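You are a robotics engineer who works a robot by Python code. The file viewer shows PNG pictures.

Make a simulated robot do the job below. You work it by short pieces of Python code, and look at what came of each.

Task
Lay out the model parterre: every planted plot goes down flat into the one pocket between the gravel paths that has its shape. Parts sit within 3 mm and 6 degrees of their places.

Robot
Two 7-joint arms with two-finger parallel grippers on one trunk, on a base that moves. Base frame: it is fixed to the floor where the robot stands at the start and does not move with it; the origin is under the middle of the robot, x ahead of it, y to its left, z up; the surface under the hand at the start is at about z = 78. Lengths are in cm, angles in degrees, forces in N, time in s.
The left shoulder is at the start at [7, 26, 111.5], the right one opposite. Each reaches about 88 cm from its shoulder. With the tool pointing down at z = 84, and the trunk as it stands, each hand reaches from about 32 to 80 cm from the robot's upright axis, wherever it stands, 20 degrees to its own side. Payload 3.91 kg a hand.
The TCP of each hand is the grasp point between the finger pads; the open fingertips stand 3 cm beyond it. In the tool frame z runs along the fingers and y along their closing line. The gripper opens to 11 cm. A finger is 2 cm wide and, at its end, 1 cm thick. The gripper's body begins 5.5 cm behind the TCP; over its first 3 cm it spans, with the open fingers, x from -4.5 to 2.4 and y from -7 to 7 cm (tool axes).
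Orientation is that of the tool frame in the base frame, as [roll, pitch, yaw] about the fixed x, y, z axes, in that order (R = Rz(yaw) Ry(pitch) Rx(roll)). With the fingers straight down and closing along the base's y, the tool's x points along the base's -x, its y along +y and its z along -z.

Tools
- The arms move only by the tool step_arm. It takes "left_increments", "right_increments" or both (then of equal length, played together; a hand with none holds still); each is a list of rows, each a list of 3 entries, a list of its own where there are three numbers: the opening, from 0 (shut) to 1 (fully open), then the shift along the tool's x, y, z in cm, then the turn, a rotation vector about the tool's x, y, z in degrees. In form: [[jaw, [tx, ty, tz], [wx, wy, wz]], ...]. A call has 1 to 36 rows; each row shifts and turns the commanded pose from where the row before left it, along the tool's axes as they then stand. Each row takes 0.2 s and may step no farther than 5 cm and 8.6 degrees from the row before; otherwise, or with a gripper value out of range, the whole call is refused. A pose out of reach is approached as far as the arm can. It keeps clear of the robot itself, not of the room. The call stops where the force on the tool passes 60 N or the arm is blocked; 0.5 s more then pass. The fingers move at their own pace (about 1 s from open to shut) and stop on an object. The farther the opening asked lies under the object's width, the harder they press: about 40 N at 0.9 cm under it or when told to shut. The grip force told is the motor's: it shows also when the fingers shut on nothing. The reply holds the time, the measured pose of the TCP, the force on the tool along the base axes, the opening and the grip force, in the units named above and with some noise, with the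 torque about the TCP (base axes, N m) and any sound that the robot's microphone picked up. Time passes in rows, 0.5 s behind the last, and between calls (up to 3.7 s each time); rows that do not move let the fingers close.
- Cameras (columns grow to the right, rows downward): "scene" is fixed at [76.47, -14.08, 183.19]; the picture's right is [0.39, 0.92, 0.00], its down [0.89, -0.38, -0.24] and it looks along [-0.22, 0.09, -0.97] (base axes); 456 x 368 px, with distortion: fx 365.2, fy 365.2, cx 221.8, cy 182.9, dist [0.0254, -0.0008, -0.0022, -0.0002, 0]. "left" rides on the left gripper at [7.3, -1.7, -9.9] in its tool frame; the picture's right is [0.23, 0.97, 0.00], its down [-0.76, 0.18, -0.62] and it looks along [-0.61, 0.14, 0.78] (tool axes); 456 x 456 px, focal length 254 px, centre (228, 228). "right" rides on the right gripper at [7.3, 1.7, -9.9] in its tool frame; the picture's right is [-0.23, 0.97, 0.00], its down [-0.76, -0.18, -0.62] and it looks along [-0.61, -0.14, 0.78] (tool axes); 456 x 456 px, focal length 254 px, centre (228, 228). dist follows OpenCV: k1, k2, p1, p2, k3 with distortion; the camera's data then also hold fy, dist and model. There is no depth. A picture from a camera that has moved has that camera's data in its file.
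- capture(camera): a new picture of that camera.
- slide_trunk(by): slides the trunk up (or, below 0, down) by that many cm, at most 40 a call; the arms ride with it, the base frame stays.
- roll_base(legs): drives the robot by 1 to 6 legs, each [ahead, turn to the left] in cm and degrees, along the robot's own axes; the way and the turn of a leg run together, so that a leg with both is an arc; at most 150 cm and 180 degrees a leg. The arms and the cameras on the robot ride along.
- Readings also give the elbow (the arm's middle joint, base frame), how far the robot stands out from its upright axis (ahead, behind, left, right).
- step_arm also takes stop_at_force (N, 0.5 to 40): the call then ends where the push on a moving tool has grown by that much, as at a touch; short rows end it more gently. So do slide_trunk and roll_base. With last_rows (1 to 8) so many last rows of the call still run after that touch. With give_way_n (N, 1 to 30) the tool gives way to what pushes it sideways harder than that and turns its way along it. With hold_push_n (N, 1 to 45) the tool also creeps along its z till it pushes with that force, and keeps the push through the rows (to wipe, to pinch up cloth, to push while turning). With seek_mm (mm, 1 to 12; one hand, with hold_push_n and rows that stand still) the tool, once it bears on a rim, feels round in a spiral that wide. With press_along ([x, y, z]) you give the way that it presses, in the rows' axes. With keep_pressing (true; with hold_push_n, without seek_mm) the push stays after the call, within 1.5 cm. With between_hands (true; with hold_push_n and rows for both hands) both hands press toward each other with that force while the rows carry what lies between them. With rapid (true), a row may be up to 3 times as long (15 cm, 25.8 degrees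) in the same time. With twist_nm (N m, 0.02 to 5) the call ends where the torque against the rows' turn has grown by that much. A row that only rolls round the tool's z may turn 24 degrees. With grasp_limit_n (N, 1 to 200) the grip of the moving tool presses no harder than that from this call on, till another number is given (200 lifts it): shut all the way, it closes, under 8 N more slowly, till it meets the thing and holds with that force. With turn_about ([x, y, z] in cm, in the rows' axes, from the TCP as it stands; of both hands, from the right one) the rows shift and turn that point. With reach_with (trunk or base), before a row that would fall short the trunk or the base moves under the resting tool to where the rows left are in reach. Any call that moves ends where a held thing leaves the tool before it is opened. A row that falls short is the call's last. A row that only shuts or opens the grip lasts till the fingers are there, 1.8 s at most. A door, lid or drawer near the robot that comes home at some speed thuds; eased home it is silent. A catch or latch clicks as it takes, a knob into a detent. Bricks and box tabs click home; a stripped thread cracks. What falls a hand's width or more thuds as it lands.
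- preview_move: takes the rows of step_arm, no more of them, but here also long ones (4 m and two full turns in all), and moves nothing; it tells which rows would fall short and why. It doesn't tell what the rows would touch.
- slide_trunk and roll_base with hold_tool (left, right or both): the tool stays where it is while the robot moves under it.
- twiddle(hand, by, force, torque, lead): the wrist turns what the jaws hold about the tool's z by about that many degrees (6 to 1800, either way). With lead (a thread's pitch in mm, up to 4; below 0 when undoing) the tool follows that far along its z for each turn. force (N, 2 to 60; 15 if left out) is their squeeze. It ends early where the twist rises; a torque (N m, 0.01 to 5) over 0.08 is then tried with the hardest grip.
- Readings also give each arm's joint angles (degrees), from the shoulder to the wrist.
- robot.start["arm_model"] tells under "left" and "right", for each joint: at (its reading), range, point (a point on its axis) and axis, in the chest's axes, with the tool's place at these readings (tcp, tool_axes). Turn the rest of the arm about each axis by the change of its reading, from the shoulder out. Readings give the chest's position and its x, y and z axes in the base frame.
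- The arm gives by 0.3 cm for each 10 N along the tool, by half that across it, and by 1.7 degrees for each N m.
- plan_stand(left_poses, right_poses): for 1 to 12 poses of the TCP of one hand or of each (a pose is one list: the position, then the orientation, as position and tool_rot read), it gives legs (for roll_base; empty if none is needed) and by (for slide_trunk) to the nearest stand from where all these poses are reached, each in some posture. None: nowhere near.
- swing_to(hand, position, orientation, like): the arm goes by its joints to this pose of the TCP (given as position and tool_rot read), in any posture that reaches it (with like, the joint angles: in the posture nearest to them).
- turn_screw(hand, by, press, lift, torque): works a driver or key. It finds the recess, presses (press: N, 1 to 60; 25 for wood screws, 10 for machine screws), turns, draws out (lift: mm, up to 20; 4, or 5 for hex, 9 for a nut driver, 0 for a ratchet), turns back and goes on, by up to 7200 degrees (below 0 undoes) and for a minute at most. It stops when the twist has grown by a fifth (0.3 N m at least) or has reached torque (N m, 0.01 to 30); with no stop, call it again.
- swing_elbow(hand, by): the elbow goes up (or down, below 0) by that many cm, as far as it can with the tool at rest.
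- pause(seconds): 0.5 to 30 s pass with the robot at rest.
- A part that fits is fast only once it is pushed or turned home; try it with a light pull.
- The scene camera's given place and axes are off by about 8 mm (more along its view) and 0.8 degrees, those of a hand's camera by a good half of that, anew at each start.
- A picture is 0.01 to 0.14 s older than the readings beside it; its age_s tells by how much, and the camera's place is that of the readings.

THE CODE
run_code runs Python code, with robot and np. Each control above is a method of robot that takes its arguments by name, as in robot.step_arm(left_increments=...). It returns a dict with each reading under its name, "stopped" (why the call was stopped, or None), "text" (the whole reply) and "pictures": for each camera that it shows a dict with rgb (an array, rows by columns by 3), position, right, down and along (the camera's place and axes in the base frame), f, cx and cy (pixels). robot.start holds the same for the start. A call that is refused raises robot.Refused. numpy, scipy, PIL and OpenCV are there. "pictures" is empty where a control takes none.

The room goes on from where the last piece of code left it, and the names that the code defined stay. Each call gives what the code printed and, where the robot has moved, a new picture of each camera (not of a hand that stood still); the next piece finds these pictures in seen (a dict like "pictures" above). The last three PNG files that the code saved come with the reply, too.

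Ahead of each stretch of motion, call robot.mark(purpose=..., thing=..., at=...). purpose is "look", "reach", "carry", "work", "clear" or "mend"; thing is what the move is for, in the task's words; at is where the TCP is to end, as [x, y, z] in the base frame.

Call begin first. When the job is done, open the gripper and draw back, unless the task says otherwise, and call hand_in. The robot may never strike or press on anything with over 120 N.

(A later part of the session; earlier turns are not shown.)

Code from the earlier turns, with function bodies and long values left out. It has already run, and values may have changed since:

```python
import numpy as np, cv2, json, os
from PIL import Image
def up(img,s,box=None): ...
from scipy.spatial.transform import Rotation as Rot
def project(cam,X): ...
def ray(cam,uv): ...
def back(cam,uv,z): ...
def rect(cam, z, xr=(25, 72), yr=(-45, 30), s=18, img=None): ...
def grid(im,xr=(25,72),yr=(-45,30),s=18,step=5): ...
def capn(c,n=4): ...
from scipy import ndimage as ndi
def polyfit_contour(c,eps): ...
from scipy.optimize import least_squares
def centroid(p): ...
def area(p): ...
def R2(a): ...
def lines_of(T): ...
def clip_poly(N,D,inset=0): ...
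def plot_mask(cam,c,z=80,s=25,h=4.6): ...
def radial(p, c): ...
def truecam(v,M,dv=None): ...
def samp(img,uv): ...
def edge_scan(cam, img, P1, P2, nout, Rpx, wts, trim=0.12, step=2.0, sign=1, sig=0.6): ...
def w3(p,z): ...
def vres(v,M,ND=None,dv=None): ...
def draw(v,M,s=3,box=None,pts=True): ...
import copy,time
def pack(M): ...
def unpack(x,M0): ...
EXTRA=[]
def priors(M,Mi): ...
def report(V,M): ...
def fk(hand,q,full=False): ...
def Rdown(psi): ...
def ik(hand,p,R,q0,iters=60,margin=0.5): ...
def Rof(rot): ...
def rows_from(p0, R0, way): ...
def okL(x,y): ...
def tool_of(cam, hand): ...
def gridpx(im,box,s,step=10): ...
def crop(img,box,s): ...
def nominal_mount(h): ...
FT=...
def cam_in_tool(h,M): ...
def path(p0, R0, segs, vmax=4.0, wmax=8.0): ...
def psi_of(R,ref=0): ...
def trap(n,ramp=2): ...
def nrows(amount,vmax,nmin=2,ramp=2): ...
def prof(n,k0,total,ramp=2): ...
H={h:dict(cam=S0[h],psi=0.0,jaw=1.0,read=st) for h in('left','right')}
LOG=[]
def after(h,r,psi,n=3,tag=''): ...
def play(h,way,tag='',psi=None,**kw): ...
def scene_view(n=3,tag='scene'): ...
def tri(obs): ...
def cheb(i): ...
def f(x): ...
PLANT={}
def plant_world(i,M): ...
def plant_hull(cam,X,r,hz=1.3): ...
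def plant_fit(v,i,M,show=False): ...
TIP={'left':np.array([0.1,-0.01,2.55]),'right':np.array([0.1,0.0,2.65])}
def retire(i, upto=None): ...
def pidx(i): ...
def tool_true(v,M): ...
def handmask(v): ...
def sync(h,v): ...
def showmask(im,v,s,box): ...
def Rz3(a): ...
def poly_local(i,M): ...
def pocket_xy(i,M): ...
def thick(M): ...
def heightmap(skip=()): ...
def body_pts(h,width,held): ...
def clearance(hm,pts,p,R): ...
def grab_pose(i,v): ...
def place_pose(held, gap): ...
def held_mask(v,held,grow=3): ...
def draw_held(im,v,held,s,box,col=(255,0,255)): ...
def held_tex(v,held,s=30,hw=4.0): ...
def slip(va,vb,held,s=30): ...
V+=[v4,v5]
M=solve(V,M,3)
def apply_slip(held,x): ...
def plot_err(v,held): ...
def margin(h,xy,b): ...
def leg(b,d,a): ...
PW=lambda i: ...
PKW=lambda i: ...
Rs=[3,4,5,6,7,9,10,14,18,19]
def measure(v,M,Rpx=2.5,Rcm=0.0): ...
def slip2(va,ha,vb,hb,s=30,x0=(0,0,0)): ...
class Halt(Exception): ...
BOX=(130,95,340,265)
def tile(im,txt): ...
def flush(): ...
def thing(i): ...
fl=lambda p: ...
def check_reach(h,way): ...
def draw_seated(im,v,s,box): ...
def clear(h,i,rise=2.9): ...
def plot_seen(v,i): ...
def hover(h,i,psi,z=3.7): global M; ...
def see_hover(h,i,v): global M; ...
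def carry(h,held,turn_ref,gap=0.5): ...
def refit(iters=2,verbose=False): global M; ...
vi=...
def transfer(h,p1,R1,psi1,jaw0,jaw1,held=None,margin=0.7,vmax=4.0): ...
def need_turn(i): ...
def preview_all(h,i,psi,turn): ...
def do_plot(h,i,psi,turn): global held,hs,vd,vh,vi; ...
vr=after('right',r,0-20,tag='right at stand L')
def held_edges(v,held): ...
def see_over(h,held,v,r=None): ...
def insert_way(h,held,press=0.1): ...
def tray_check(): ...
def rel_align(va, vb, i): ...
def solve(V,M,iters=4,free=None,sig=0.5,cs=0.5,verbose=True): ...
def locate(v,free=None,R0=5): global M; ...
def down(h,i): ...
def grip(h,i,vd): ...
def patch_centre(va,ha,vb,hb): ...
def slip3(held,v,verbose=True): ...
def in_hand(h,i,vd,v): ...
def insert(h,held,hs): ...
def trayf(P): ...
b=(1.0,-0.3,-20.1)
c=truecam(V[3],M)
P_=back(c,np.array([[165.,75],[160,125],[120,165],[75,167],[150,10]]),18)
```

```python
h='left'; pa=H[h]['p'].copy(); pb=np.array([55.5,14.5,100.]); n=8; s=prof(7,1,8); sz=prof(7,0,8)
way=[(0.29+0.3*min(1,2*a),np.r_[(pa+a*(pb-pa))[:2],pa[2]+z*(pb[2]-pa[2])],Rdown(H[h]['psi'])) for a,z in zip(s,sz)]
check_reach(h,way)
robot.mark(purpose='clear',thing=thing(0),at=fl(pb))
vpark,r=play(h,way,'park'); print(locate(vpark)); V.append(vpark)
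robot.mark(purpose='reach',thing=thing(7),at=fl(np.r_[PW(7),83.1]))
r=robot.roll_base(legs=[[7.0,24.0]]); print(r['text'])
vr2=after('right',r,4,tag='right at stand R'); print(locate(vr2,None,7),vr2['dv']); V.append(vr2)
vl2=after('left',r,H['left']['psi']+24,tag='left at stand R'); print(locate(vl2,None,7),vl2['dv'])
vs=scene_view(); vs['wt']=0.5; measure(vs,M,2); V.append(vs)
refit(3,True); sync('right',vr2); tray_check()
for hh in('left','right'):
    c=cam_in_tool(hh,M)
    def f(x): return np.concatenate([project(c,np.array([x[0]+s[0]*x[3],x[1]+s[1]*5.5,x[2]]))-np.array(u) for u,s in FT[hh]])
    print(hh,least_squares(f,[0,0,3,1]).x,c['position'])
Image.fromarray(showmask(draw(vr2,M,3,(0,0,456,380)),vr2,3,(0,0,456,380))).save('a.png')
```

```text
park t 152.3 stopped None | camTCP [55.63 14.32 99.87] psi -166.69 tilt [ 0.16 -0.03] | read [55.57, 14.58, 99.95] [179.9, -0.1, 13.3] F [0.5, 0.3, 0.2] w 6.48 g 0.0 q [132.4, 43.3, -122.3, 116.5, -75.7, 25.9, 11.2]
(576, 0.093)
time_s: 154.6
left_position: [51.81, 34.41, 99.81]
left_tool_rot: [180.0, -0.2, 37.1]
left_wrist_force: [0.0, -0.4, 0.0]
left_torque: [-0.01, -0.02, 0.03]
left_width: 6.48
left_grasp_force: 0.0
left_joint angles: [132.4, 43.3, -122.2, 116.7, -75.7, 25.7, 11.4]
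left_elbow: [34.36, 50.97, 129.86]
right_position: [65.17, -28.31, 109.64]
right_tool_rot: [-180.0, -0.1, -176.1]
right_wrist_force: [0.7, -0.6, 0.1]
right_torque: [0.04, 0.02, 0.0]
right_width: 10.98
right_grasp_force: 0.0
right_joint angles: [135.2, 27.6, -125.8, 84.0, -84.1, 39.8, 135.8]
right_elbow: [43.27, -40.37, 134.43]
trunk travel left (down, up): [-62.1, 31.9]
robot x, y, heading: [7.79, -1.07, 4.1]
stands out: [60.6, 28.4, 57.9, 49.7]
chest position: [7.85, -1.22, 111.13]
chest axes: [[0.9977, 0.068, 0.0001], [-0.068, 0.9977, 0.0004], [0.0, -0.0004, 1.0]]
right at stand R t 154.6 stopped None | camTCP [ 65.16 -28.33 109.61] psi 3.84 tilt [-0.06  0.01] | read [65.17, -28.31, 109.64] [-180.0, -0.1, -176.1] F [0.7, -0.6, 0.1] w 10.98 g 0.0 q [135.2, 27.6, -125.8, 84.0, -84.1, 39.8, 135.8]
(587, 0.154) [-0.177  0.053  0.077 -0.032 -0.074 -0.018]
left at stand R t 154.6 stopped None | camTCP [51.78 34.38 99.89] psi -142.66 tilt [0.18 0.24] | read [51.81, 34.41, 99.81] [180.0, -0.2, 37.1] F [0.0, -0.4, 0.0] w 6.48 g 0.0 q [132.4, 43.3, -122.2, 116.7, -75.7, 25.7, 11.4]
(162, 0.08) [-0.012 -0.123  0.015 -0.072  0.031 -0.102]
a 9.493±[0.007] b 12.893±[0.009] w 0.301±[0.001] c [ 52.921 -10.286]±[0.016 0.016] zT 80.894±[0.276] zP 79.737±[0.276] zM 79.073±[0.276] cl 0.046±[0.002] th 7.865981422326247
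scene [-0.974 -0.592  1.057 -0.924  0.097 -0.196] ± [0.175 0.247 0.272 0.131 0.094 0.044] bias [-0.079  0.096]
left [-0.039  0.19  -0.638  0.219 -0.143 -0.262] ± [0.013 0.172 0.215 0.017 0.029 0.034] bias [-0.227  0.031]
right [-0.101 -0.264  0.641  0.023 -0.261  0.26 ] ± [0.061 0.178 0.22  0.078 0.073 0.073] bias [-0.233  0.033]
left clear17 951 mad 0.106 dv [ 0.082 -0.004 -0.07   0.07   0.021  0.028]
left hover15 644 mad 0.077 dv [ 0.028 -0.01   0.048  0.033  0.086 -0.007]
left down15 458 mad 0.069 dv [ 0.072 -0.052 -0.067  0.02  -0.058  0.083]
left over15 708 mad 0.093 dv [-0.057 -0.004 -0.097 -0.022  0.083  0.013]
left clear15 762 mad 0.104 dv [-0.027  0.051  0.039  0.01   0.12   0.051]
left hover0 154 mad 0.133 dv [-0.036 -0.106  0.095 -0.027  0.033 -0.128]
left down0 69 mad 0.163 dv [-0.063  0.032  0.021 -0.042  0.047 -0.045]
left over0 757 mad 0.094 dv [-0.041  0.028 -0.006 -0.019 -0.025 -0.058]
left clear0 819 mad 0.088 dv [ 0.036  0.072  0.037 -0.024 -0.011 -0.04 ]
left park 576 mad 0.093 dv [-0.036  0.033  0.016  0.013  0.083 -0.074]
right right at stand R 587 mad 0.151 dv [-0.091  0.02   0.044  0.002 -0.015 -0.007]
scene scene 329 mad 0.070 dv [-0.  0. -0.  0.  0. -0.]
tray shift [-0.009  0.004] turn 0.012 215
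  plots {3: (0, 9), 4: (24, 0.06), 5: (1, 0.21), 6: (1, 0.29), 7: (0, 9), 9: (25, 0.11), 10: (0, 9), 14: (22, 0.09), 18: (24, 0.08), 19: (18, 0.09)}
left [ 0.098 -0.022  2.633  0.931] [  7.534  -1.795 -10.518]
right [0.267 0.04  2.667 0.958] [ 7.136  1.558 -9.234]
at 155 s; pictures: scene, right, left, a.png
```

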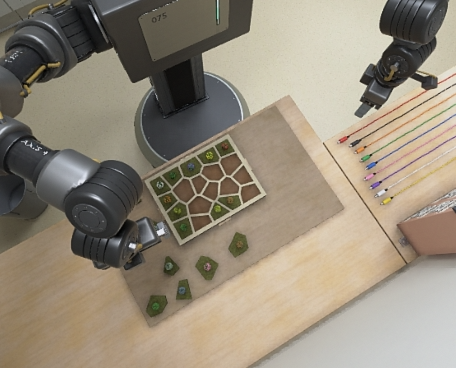

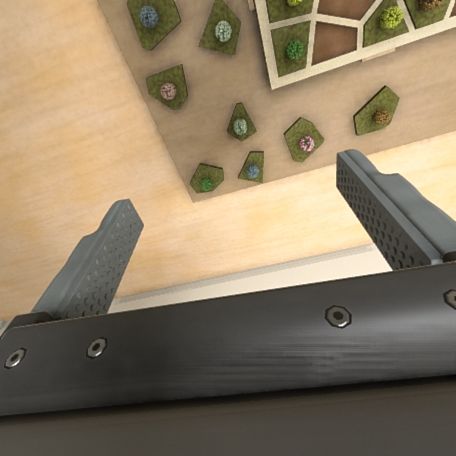

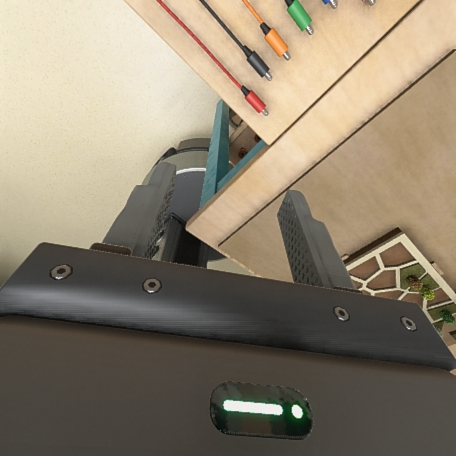

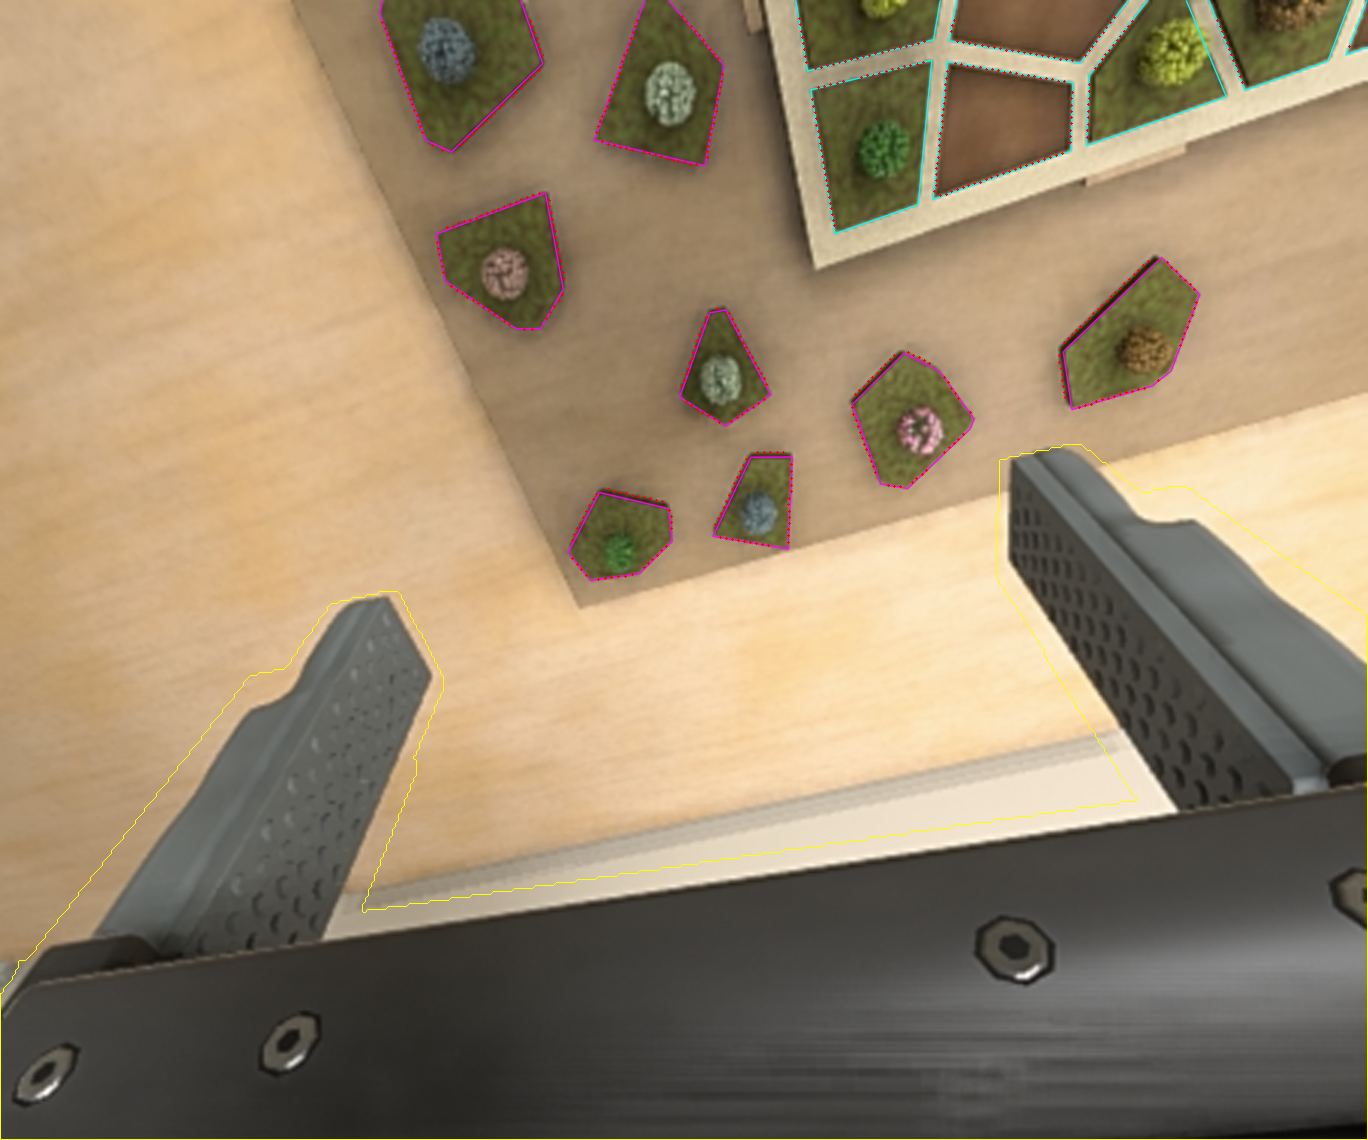

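```python
def update_tip(hh):
    c=cam_in_tool(hh,M)
    def f(x): return np.concatenate([project(c,np.array([x[0]+s[0]*x[3],x[1]+s[1]*5.5,x[2]]))-np.array(u) for u,s in FT[hh]])
    TIP[hh]=least_squares(f,[0,0,3,1]).x[:3]-[0,0,0.04]
_refit=refit
def refit(iters=2,verbose=False):
    _refit(iters,verbose); update_tip('right')
update_tip('right')
def rel_align(va,vb,i):
    ca=truecam(va,M); hp=lambda v:(lambda g:cv2.GaussianBlur(g,(0,0),0.9)-cv2.GaussianBlur(g,(0,0),3))(np.log(v['cam']['rgb'].astype(np.float32).mean(-1)+15))
    A,B=hp(va),hp(vb); yy,xx=np.mgrid[:456,:456]; uv=np.stack([xx,yy],-1).astype(float)
    m=~ndi.binary_dilation(handmask(va)|handmask(vb),iterations=12); m[:8]=m[:,:8]=m[:,-8:]=False; m[280:]=False
    W=back(ca,uv,M['zM']+0.2); L=(W[...,:2]-M['c'])@R2(M['th'])
    m&=(L[...,0]>-12.3)&(L[...,1]<35)&(np.linalg.norm(W[...,:2]-M['plot'][i,:2],axis=-1)>4.6)&(np.linalg.norm(W-ca['position'],axis=-1)<35)
    g=np.hypot(*np.gradient(A)); g[~m]=0; k=np.argsort(-g.ravel())[:4000]; k=k[g.ravel()[k]>0.008]; X=W.reshape(-1,3)[k]; a=A.ravel()[k]
    cb=truecam(vb,M,np.zeros(6)); d0=np.r_[ca['position']-cb['position'],np.degrees(Rot.from_matrix(ca['R']@cb['R'].T).as_rotvec())]
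    sg=np.array([.05,.05,.04,.15,.15,.08])
    def f(d):
        u=project(truecam(vb,M,d),X); e=(ndi.map_coordinates(B,[u[:,1],u[:,0]],order=1,mode='nearest')-a)/0.012
        return np.r_[0.2*e/(1+e*e/2)**0.25,(d-d0)/sg]
    r=least_squares(f,d0,x_scale=sg,jac='3-point'); mv=r.x-d0
    if np.abs(mv/sg).max()>3.5: print('   alignment doubtful',mv); return d0,mv*0,sg
    return r.x,mv,np.sqrt(np.diag(np.linalg.inv(r.jac.T@r.jac)))
T_={u['tag']:u for u in LOG}
for i in(2,11,12,17,0): print(i,*rel_align(T_['down%d'%i],T_['grip%d'%i],i)[1:])
h='right'; i=7; psi=40
try:
    t=preview_all(h,i,psi,157); print(t)
    if 'every row' not in t: raise Halt(t)
    pa=H[h]['p'].copy(); R=Rdown(psi); pb=np.r_[PW(i),M['zP']+4.2]-R@TIP[h]; ps0=H[h]['psi']
    s=trap(10); way=[(max(0.34,1-1.1*a-0.1),np.r_[(pa+min(1,1.15*a)*(pb-pa))[:2],pa[2]+a*(pb[2]-pa[2])],Rdown(ps0+a*(psi-ps0))) for a in s]
    robot.mark(purpose='reach',thing=thing(i),at=fl(pb-[0,0,3.55]))
    vh,r=play(h,way,'hover7',psi); see_hover(h,i,vh); refit(2); sync(h,vh); print(TIP,M['cam']['right'])
except Halt as e: print('HALT',e)
flush()
```

```text
2 [-0.047 -0.004  0.051  0.04  -0.033 -0.04 ] [0.004 0.004 0.002 0.014 0.017 0.004]
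11 [ 0.017  0.08   0.022 -0.282 -0.028  0.043] [0.011 0.007 0.007 0.029 0.044 0.008]
12 [ 0.026 -0.05   0.018 -0.002  0.133 -0.024] [0.018 0.015 0.01  0.06  0.064 0.019]
17 [-0.016  0.004 -0.076  0.028  0.04  -0.019] [0.003 0.007 0.006 0.028 0.013 0.007]
   alignment doubtful [ 0.001 -0.086  0.172  0.068 -0.148 -0.01 ]
0 [ 0. -0.  0.  0. -0. -0.] [0.05 0.05 0.04 0.15 0.15 0.08]
every row is in reach
hover7 t 157.0 stopped None | camTCP [ 63.21 -36.03  86.49] psi 39.83 tilt [-0.25  0.12] | read [63.24, -36.25, 86.4] [179.9, -0.1, -140.1] F [0.0, 0.1, 0.3] w 3.82 g 0.0 q [113.8, 44.4, -128.2, 98.2, -67.0, 13.8, 104.9]
   fit (346, 0.155) (343, 0.129) dv [ 0.063  0.064 -0.062 -0.304 -0.093 -0.105] plot 87 0.08 moved [-0.011 -0.014] 0.15 plant [-0.065 -0.21   1.155] was [ 0.002 -0.331  1.05 ]
refit 7s cl 0.047 w 0.301 th 7.866 zT-zP 1.159 thick 0.662
{'left': array([ 0.1 , -0.01,  2.55]), 'right': array([0.242, 0.024, 2.629])} [-0.086 -0.237  0.663  0.052 -0.346  0.205]
at 157 s; pictures: scene, right, steps.png
```

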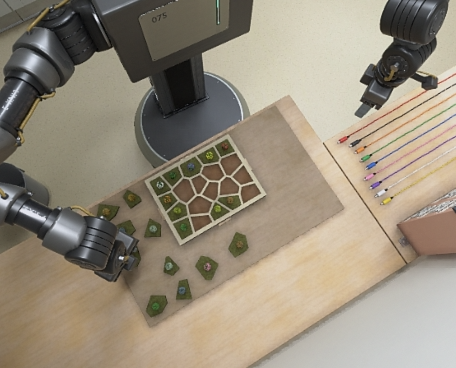

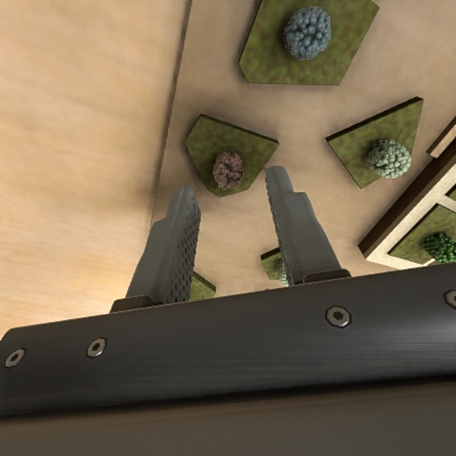

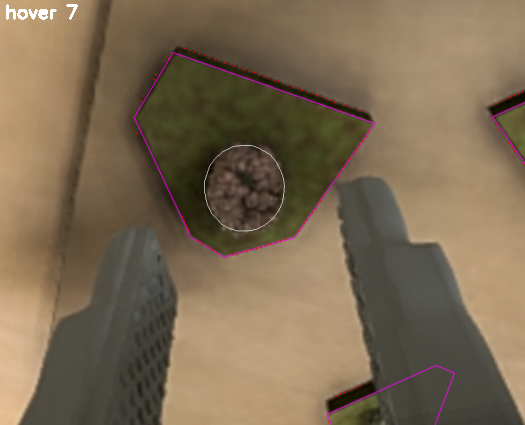

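```python
try:
    vd=down(h,7); held=grip(h,7,vd)
    try: hs=carry(h,held,40+157)
    except Halt as e: print('note',e)
    vo=LOG[-1]
    if vo['tag']=='over7':
        if not any(u is vo for u in V): V.append(vo)
        refit(2); print(M['cam']['right'],TIP['right'])
        vg=held['view']; d,mv,sd=rel_align(vd,vg,7); vg['dv']=d.copy(); vg['dv0']=d.copy(); held=in_hand(h,7,vd,vg)
        V.pop(); vo.pop('hm'); hs=see_over(h,held,vo)
except Halt as e: print('HALT',e)
flush()
```

```text
down7 t 159.0 stopped None | camTCP [ 63.43 -36.19  83.09] psi 39.80 tilt [-0.13 -0.1 ] | read [63.52, -36.23, 83.05] [179.8, 0.0, -140.2] F [0.8, -0.5, -0.1] w 3.82 g 0.2 q [108.0, 45.2, -124.6, 96.5, -67.3, 10.2, 103.5]
   fit (309, 0.119) plot 79 0.11 plant from tips [ 0.098  0.017 -0.496]
grip7 t 160.6 stopped None | camTCP [ 63.43 -36.07  83.18] psi 40.20 tilt [ 0.11 -0.19] | read [63.49, -36.19, 83.05] [-179.7, 0.0, -139.9] F [-0.6, 0.6, 0.3] w 1.56 g 18.3 q [108.1, 45.3, -124.5, 96.9, -67.3, 9.8, 103.4]
   alignment doubtful [-0.034  0.02  -0.015 -0.125 -0.175  0.402]
   hand moved [-0.  0. -0. -0. -0.  0.]
   closing moved it by [-0.023 -0.082] -0.52 texture [ 0.065  0.039 -0.007] corr 0.87 area 5.4 n 70 res 0.06 sd [0.003 0.004 0.075]
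over7 t 166.1 stopped None | camTCP [54.5  -4.28 85.59] psi 197.67 tilt [0.67 0.44] | read [54.51, -4.33, 85.53] [-179.8, -0.9, 17.7] F [-0.4, 0.1, 0.9] w 1.56 g 18.6 q [111.4, 5.4, -120.2, 108.9, -56.8, 10.7, -2.6]
   texture [ 0.015 -0.015  0.372] area 6.3 edges 1 2 -> [ 0.014 -0.009  0.128]
   fit (1054, 0.127) dv [-0.209 -0.113 -0.089 -0.162 -0.204 -0.018] slip [ 0.014 -0.009  0.128] corr 0.89 err [-0.415 -0.228  0.576] [ 0.218 -0.648  0.372]
note over the pocket
refit 7s cl 0.047 w 0.301 th 7.890 zT-zP 1.160 thick 0.661
[-0.063 -0.166  0.704  0.129 -0.291  0.224] [0.169 0.046 2.628]
   alignment doubtful [-0.034  0.02  -0.015 -0.125 -0.175  0.402]
   closing moved it by [-0.027 -0.076] -0.53 texture [ 0.065  0.039 -0.002] corr 0.87 area 5.4 n 70 res 0.05 sd [0.003 0.004 0.075]
   texture [ 0.015 -0.015  0.367] area 6.3 edges 1 2 -> [ 0.014 -0.009  0.126]
   fit (1051, 0.105) dv [-0.129 -0.076 -0.073 -0.116 -0.149 -0.011] slip [ 0.014 -0.009  0.126] corr 0.89 err [-0.416 -0.229  0.576] [ 0.215 -0.668  0.358]
HALT over the pocket
at 166 s; pictures: scene, right, steps.png
```

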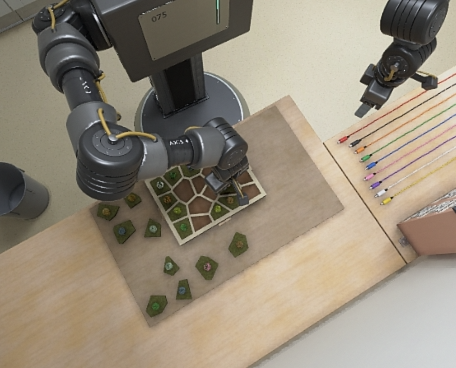

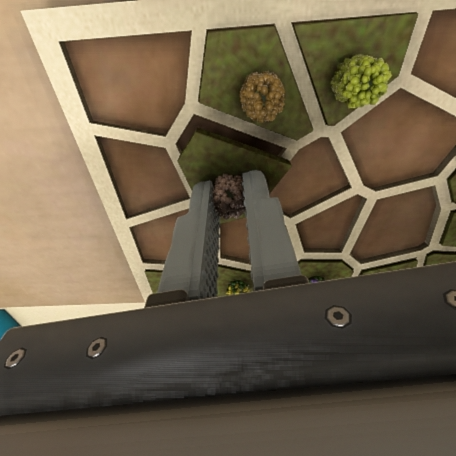

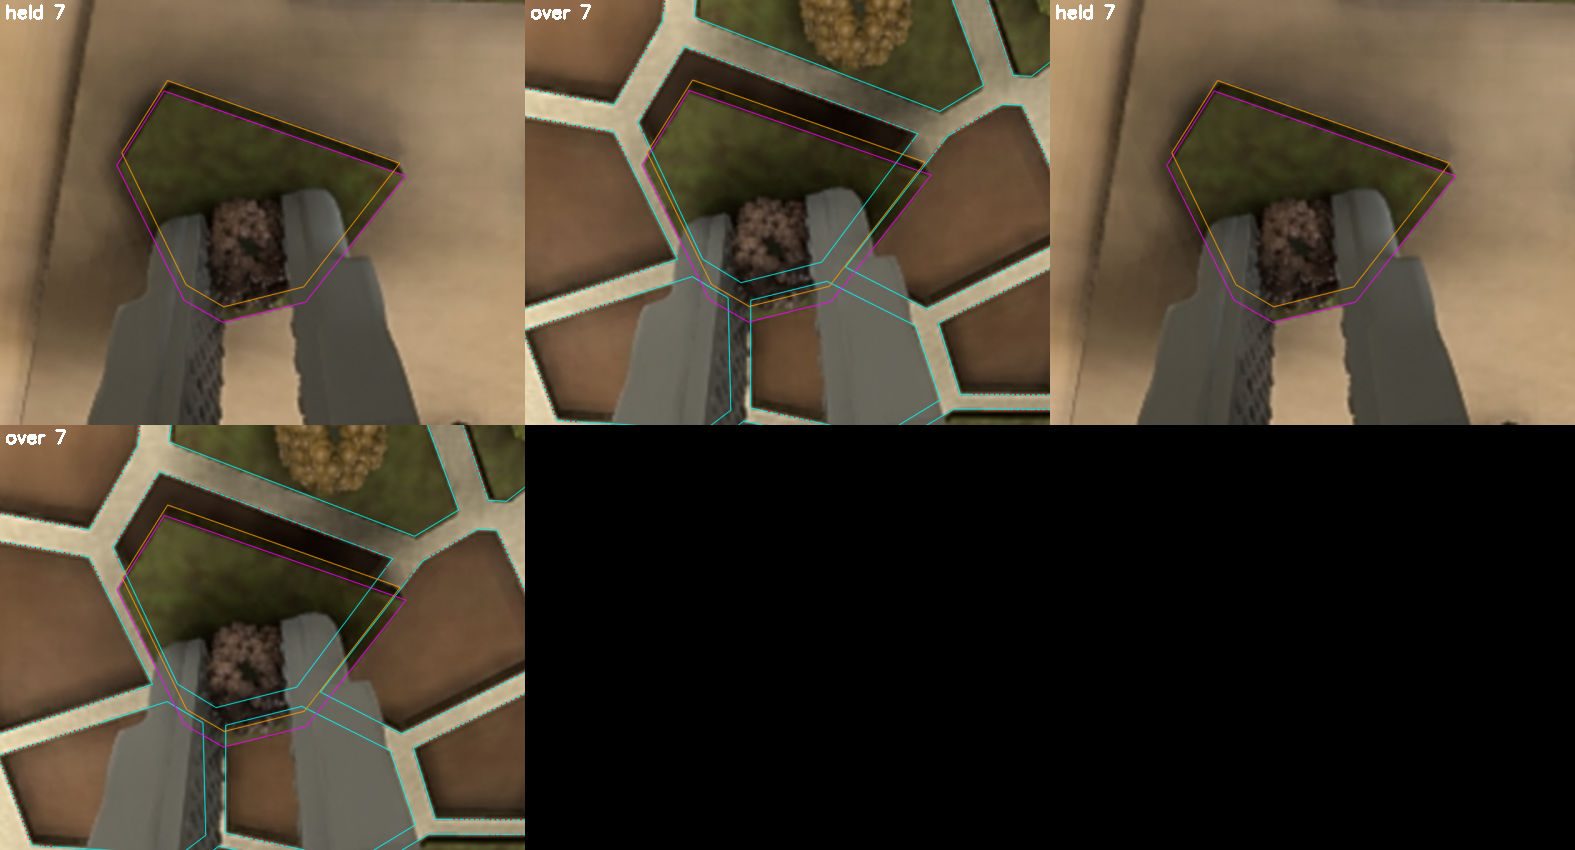

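```python
def rel_align(va,vb,i):
    ca=truecam(va,M); hp=lambda v:(lambda g:cv2.GaussianBlur(g,(0,0),0.9)-cv2.GaussianBlur(g,(0,0),3))(np.log(v['cam']['rgb'].astype(np.float32).mean(-1)+15))
    A,B=hp(va),hp(vb); yy,xx=np.mgrid[:456,:456]; uv=np.stack([xx,yy],-1).astype(float)
    m=~ndi.binary_dilation(handmask(va)|handmask(vb),iterations=12); m[:8]=m[:,:8]=m[:,-8:]=False; m[280:]=False
    W=back(ca,uv,M['zM']+0.2); L=(W[...,:2]-M['c'])@R2(M['th'])
    m&=(L[...,0]>-12.3)&(L[...,1]<35)&(np.linalg.norm(W[...,:2]-M['plot'][i,:2],axis=-1)>4.6)&(np.linalg.norm(W-ca['position'],axis=-1)<35)
    g=np.hypot(*np.gradient(A)); g[~m]=0; k=np.argsort(-g.ravel())[:4000]; k=k[g.ravel()[k]>0.008]; X=W.reshape(-1,3)[k]; a=A.ravel()[k]
    cb=truecam(vb,M,np.zeros(6)); d0=np.r_[ca['position']-cb['position'],np.degrees(Rot.from_matrix(ca['R']@cb['R'].T).as_rotvec())]
    sg=np.array([.07,.07,.04,.2,.2,.25]); sr=np.array([.07,.07,.06,.12,.12,.08])
    def f(d):
        u=project(truecam(vb,M,d),X); e=(ndi.map_coordinates(B,[u[:,1],u[:,0]],order=1,mode='nearest')-a)/0.012
        return np.r_[0.2*e/(1+e*e/2)**0.25,(d-d0)/sg,(d-va['dv'])/sr]
    dm=(d0/sg**2+va['dv']/sr**2)/(1/sg**2+1/sr**2)
    r=least_squares(f,dm,x_scale=sg,jac='3-point'); mv=r.x-d0
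    if np.abs((r.x-va['dv'])/sr).max()>4.5: print('   alignment doubtful',mv); return dm,dm-d0,sg
    return r.x,mv,np.sqrt(np.diag(np.linalg.inv(r.jac.T@r.jac)))
def see_over(h,held,v,r=None):
    i=held['i']; v.pop('hm',None); v['hm']=handmask(v)|held_mask(v,held,5); f0=locate(v); sync(h,v)
    x,cc,ar=slip3(held,v,False); hs=apply_slip(held,x); e=plot_err(v,hs); hs['err']=e
    print('   fit',f0,'dv',v['dv'],'corr %.2f'%cc,'err',*e)
    tile(draw_held(draw(v,M,4,BOX),v,hs,4,np.array(BOX)),'over %d'%i)
    if (r and r['stopped']) or f0[0]<120 or f0[1]>0.3 or cc<0.65 or np.abs(x[:2]).max()>0.1 or abs(x[2])>2.5 or np.abs(e[0][:2]).max()>0.7: raise Halt('over the pocket')
    if not any(u is v for u in V): V.append(v)
    return hs
def near(h,held,hs):
    # a large correction is made on the way down to just over the rim, and looked at there
    if np.linalg.norm(hs['err'][0][:2])<0.27: return hs
    way,_=insert_way(h,hs); p0=H[h]['p']; z1=p0[2]-max(0.12,hs['err'][0][2]-0.25); xy=way[0][1][:2]; R1=way[0][2]
    way=[(0,np.r_[p0[:2]+a*(xy-p0[:2]),p0[2]+b*(z1-p0[2])],R1) for a,b in((0.6,0.25),(1,0.7),(1,1))]
    v,r=play(h,way,'near%d'%held['i'],stop_at_force=6); return see_over(h,held,v,r)
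def do_plot(h,i,psi,turn):
    global vh,vd,held,hs,vi
    assert abs((turn-need_turn(i)+180)%360-180)<8
    t=preview_all(h,i,psi,turn)
    if 'every row' not in t: raise Halt(t)
    vh=hover(h,i,psi); refit(1); sync(h,vh)
    vd=down(h,i); held=grip(h,i,vd); hs=carry(h,held,psi+turn); hs=near(h,held,hs); vi=insert(h,held,hs); clear(h,i)
try:
    d,mv,sd=rel_align(vd,vg,7); print(mv); vg['dv']=d.copy(); vg['dv0']=d.copy(); held=in_hand(h,7,vd,vg); hs=see_over(h,held,vo)
    hs=near(h,held,hs); vi=insert(h,held,hs); clear(h,7)
except Halt as e: print('HALT',e)
flush()
```

```text
[-0.037  0.024 -0.011 -0.144 -0.193  0.413]
   closing moved it by [-0.012 -0.04 ] -0.28 texture [ 0.061 -0.     0.468] corr 0.87 area 5.4 n 70 res 0.06 sd [0.003 0.004 0.075]
   texture [ 0.015 -0.015  0.353] area 6.3 edges 1 2 -> [ 0.013 -0.009  0.121]
   fit (1051, 0.105) dv [-0.129 -0.076 -0.073 -0.116 -0.149 -0.011] corr 0.89 err [-0.424 -0.23   0.549] [ 0.096 -0.814  0.344]
near7 t 167.1 stopped None | camTCP [55.09 -4.01 85.16] psi 197.65 tilt [0.11 0.01] | read [54.99, -4.13, 85.27] [-179.9, -0.1, 17.7] F [-0.3, 0.0, 0.2] w 1.56 g 18.0 q [110.9, 4.9, -120.5, 107.2, -56.9, 11.9, -3.7]
   texture [ 0.014 -0.017  0.399] area 6.3 edges 1 1 -> [ 0.012 -0.01   0.137]
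   fit (927, 0.108) dv [-0.322 -0.186  0.131 -0.003 -0.006  0.024] corr 0.89 err [-0.09  -0.074  0.329] [-0.211 -0.108  0.369]
in7 t 168.9 stopped None | camTCP [55.13 -4.1  84.49] psi 197.21 tilt [-0.04 -0.03] | read [55.0, -3.93, 84.52] [-179.9, -0.1, 17.2] F [-0.6, -1.4, 3.5] w 1.56 g 18.1 q [110.0, 4.7, -120.8, 106.5, -56.8, 11.3, -3.7]
   texture [ 0.013 -0.018  0.349] area 6.3 edges 1 2 -> [ 0.011 -0.012  0.119]
   fit (901, 0.116) corr 0.90 err [ 0.049  0.035 -0.438] [-0.236 -0.06  -0.124]
clear7 t 170.5 stopped None | camTCP [55.08 -3.97 87.33] psi 197.22 tilt [0.05 0.08] | read [55.01, -4.02, 87.28] [-180.0, -0.1, 17.2] F [0.6, -0.5, -0.3] w 3.17 g 0.1 q [112.9, 5.5, -118.9, 107.4, -58.2, 14.1, -3.2]
   fit (1109, 0.115)
at 171 s; pictures: scene, right, steps.png
```

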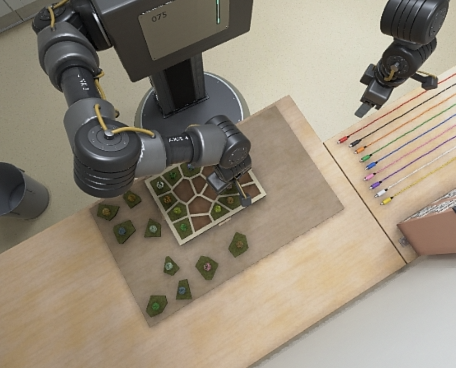

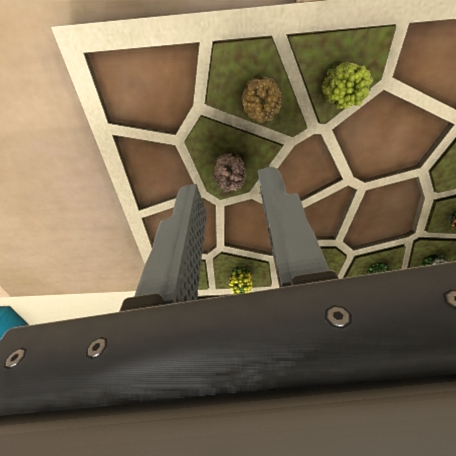

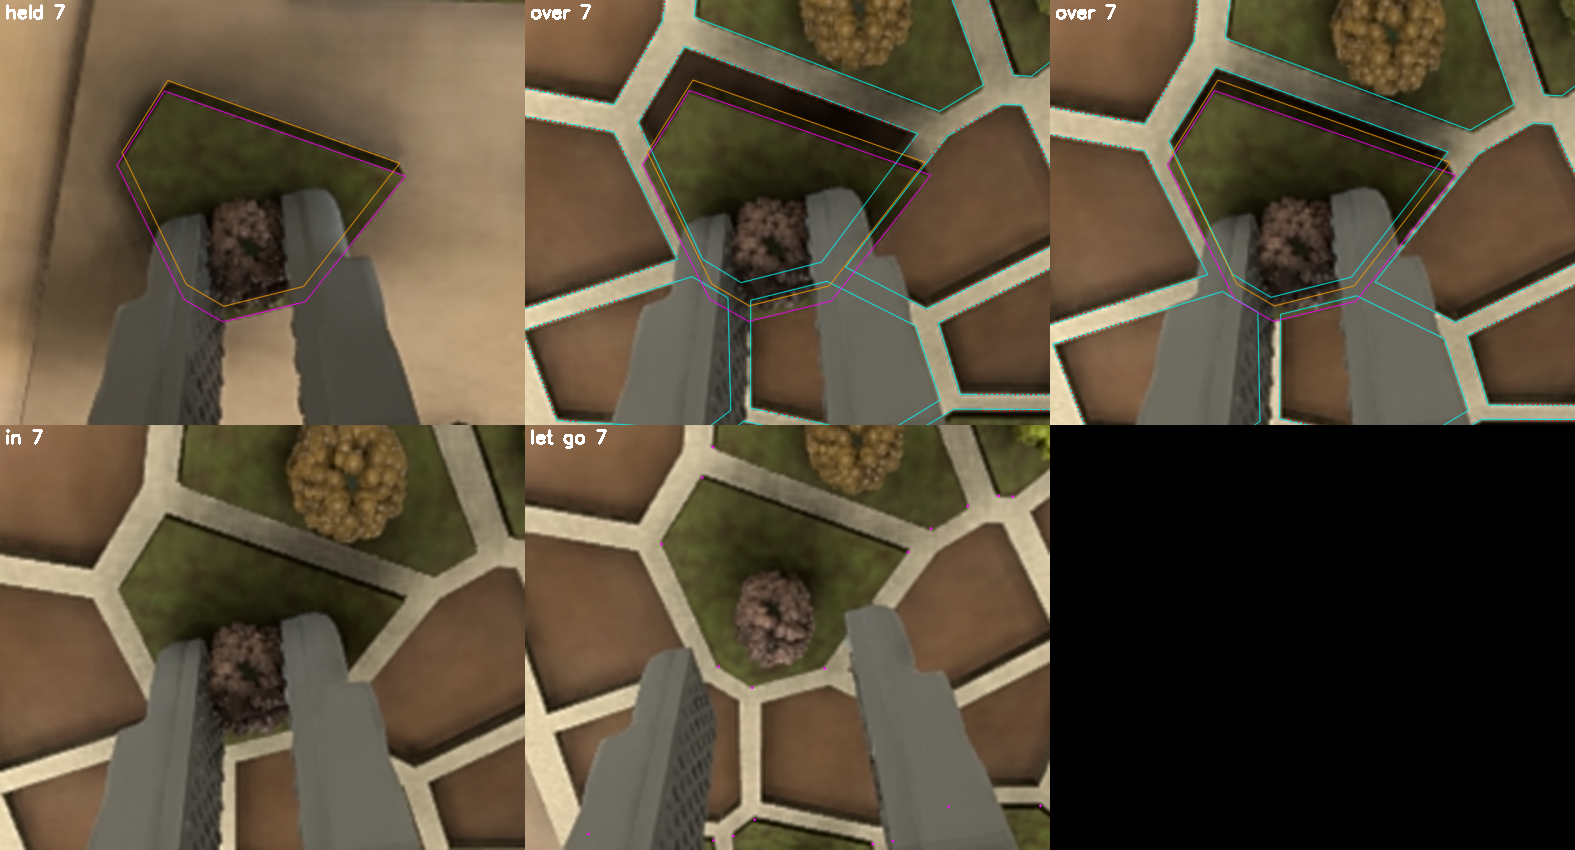

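```python
try: do_plot('right',5,210,-135)
except Halt as e: print('HALT',e)
flush()
```

```text
hover5 t 172.5 stopped None | camTCP [ 58.14 -27.84  85.97] psi 209.98 tilt [0.31 0.17] | read [58.05, -27.93, 86.08] [180.0, -0.4, 30.0] F [-0.7, 0.7, -0.3] w 3.74 g 0.0 q [114.2, 39.3, -126.4, 114.3, -63.7, 8.5, -45.0]
   fit (603, 0.162) (604, 0.156) dv [-0.251 -0.198  0.154 -0.073 -0.148 -0.024] plot 104 0.11 moved [ 0.013 -0.008] 0.14 plant [ 0.029 -0.563  1.215] was [ 0.115 -0.561  1.05 ]
refit 2s cl 0.047 w 0.301 th 7.944 zT-zP 1.161 thick 0.661
down5 t 174.4 stopped None | camTCP [ 58.47 -27.78  83.12] psi 209.84 tilt [-0.35 -0.11] | read [58.35, -27.88, 82.99] [-180.0, 0.4, 29.8] F [0.0, -0.3, 0.2] w 3.74 g 0.1 q [108.2, 39.2, -123.7, 111.7, -64.9, 5.4, -46.6]
   fit (410, 0.132) plot 67 0.16 plant from tips [-0.091  0.049 -0.562]
grip5 t 175.9 stopped None | camTCP [ 58.56 -27.7   83.05] psi 209.85 tilt [-0.35 -0.19] | read [58.4, -27.89, 82.94] [-180.0, 0.4, 29.8] F [0.3, -0.1, 0.3] w 1.55 g 19.1 q [108.1, 39.2, -123.7, 111.5, -64.9, 5.5, -46.7]
   hand moved [ 0.076  0.025 -0.056 -0.114  0.077  0.03 ]
   closing moved it by [ 0.02  -0.035] -0.17 texture [-0.026 -0.013 -0.389] corr 0.74 area 2.0 n 71 res 0.08 sd [0.003 0.003 0.087]
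over5 t 180.5 stopped None | camTCP [54.13  0.42 85.53] psi 75.01 tilt [-0.14  1.04] | read [54.02, 0.4, 85.47] [179.7, 0.9, -105.0] F [0.8, -0.8, -0.2] w 1.55 g 19.1 q [104.6, 1.8, -109.8, 102.0, -67.2, 10.2, 118.7]
   texture [0.007 0.005 0.317] area 2.1 edges 7 14 -> [0.011 0.001 0.038]
   fit (744, 0.177) dv [-0.037 -0.195 -0.023  0.054  0.082 -0.094] corr 0.87 err [-0.045 -0.237  0.68 ] [0.555 0.262 0.04 ]
in5 t 182.4 stopped None | camTCP [54.17  0.88 84.39] psi 74.99 tilt [0.31 0.62] | read [54.16, 0.65, 84.41] [-180.0, 0.7, -105.0] F [-1.1, 0.2, 3.0] w 1.55 g 19.1 q [103.4, 0.9, -110.6, 101.0, -67.0, 8.9, 118.5]
   texture [0.001 0.007 0.485] area 2.1 edges 7 12 -> [0.008 0.001 0.053]
   fit (745, 0.181) corr 0.86 err [ 0.048  0.059 -0.42 ] [ 0.256 -0.202  0.073]
clear5 t 184.0 stopped None | camTCP [54.23  0.81 87.15] psi 74.97 tilt [0.21 0.59] | read [54.19, 0.76, 87.2] [-180.0, 0.7, -105.0] F [0.8, 0.7, -0.3] w 3.15 g 0.0 q [106.1, 1.5, -108.3, 101.7, -68.7, 11.8, 118.9]
   fit (728, 0.131)
at 184 s; pictures: scene, right, steps.png
```

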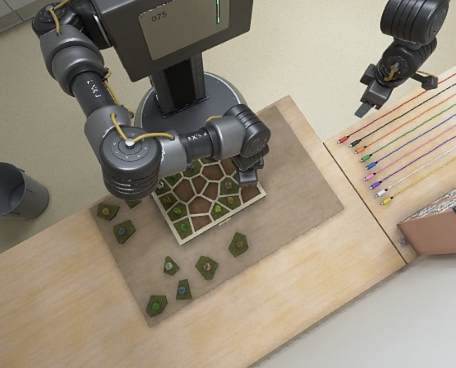

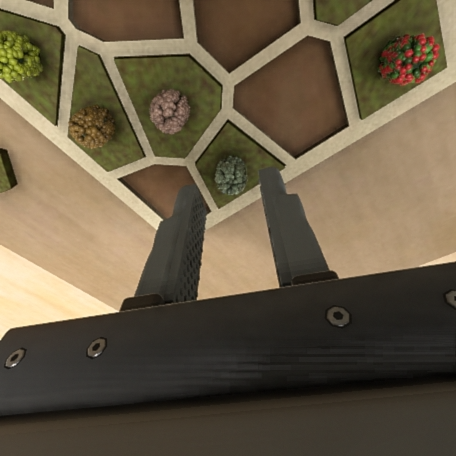

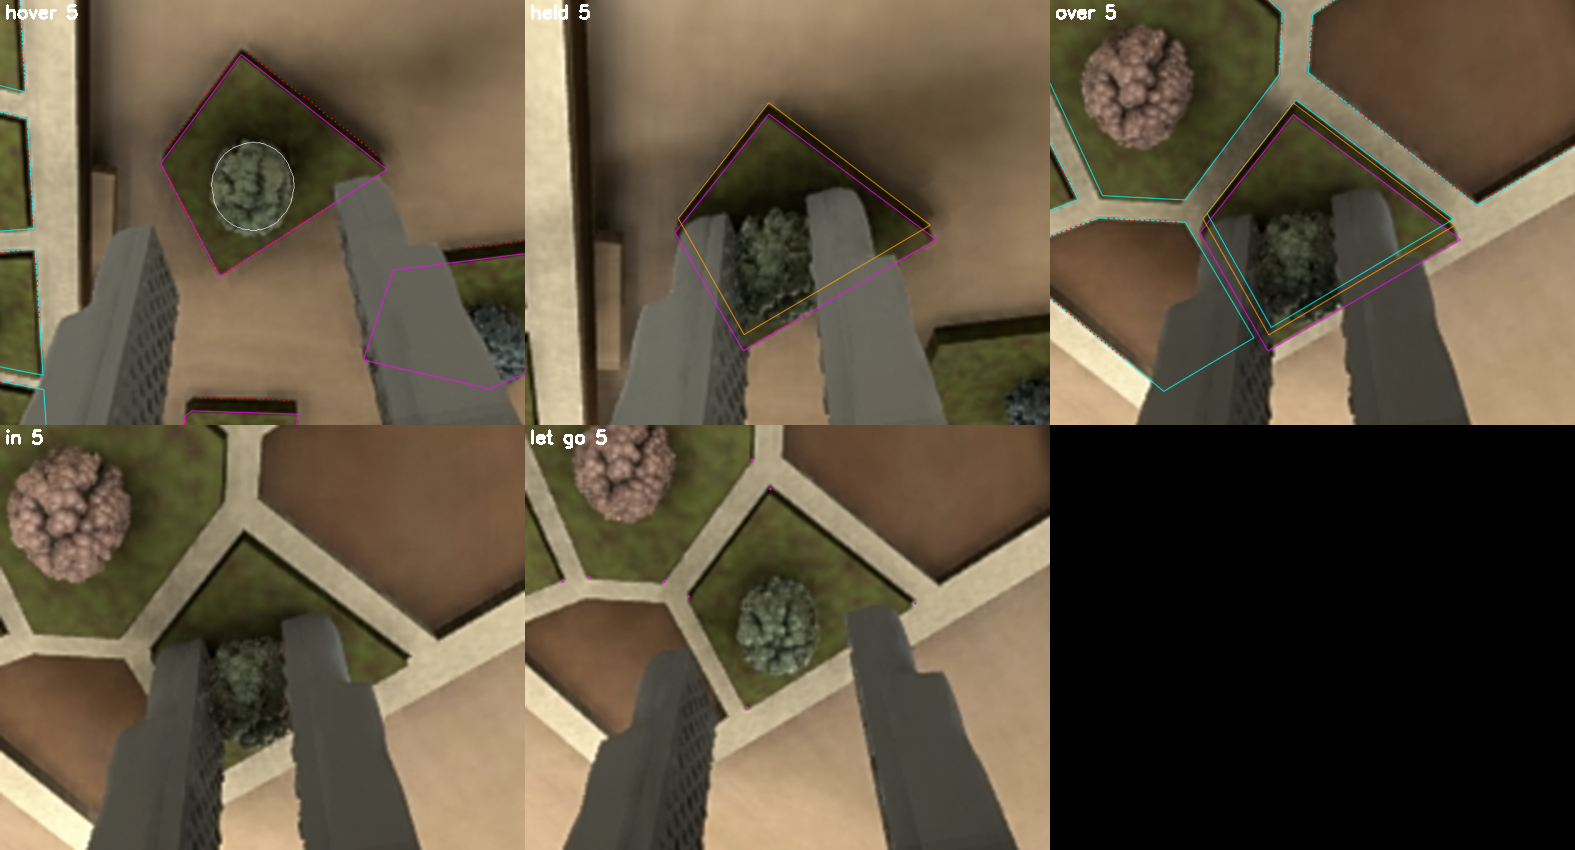

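```python
RV=[u for u in V if u['name']=='right' and u.get('tag','') not in('','right at stand L')]
for it in range(3):
    off=np.mean([u['dv'] for u in RV],0)*[1,1,1,0,0,1]
    for u in RV: u['dv0']=off.copy()
    refit(1)
print('offset',off)
report(V,M)
for nm in('left','right'):
    e=[];f_=[];p_=[];q_=[]
    for u in V:
        if u['name']!=nm: continue
        r=vres(u,M); m=u['m']; isf=np.isin(m[:,1],u['filled'])
        e+=list(r[(m[:,0]==0)&~isf]); f_+=list(r[(m[:,0]==0)&isf]); p_+=list(r[m[:,0]==1]); q_+=list(r[m[:,0]==2])
    print(nm,[(len(a),round(float(np.median(a)),3),round(float(1.48*np.median(np.abs(a-np.median(a)))),3)) for a in map(np.array,(e,f_,p_,q_))])
u=[u for u in V if u.get('tag')=='over5'][0]; r=vres(u,M); im=up(u['cam']['rgb'],3,(0,0,456,300)).copy()
for m,e in zip(u['m'],r): cv2.circle(im,tuple(np.round((m[3:5]+.5)*3).astype(int)),2,(int(np.clip(128+e*300,0,255)),100,int(np.clip(128-e*300,0,255))),-1)
Image.fromarray(im).save('a.png')
```

```text
refit 2s cl 0.047 w 0.301 th 7.910 zT-zP 1.162 thick 0.663
refit 2s cl 0.047 w 0.302 th 7.896 zT-zP 1.162 thick 0.663
refit 2s cl 0.047 w 0.302 th 7.891 zT-zP 1.162 thick 0.663
offset [-0.122 -0.119 -0.003 -0.    -0.    -0.026]
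a 9.492±[0.005] b 12.891±[0.007] w 0.302±[0.001] c [ 52.929 -10.286]±[0.013 0.013] zT 80.875±[0.273] zP 79.712±[0.273] zM 79.049±[0.273] cl 0.047±[0.001] th 7.891094497234698
scene [-0.872 -0.6    1.066 -0.934  0.041 -0.214] ± [0.173 0.245 0.27  0.13  0.093 0.038] bias [-0.075  0.104]
left [-0.039  0.174 -0.621  0.209 -0.13  -0.277] ± [0.013 0.17  0.213 0.017 0.025 0.029] bias [-0.214  0.062]
right [-0.074 -0.103  0.767  0.152 -0.226  0.253] ± [0.025 0.171 0.214 0.034 0.037 0.04 ] bias [-0.279  0.044]
left park 576 mad 0.094 dv [-0.044  0.034  0.017  0.017  0.073 -0.067]
right right at stand R 587 mad 0.173 dv [-0.208  0.006  0.05  -0.023 -0.033  0.01 ]
scene scene 329 mad 0.073 dv [-0.  0. -0.  0.  0. -0.]
right hover7 343 mad 0.129 dv [-0.048 -0.105 -0.086 -0.158 -0.15  -0.032]
right down7 309 mad 0.104 dv [-0.091 -0.075  0.008  0.044 -0.023 -0.039]
right over7 1051 mad 0.101 dv [-0.043 -0.087 -0.102 -0.043 -0.124 -0.027]
right near7 927 mad 0.099 dv [-0.238 -0.195  0.101  0.065  0.009  0.007]
right clear7 1109 mad 0.104 dv [-0.12  -0.149 -0.077  0.032 -0.032 -0.068]
right hover5 604 mad 0.131 dv [-0.163 -0.185  0.124 -0.03  -0.095 -0.04 ]
right down5 410 mad 0.126 dv [-0.184 -0.083 -0.063 -0.112 -0.034  0.013]
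right over5 744 mad 0.138 dv [-0.101 -0.146 -0.021  0.011  0.044 -0.103]
right clear5 728 mad 0.106 dv [-0.077 -0.206  0.028  0.15   0.039 -0.021]
left [(19689, 0.0, 0.089), (2988, -0.021, 0.121), (4454, 0.008, 0.148), (5279, -0.01, 0.125)]
right [(4170, 0.018, 0.101), (2022, -0.039, 0.109), (945, -0.031, 0.152), (1043, 0.013, 0.146)]
at 184 s; pictures: a.png
```

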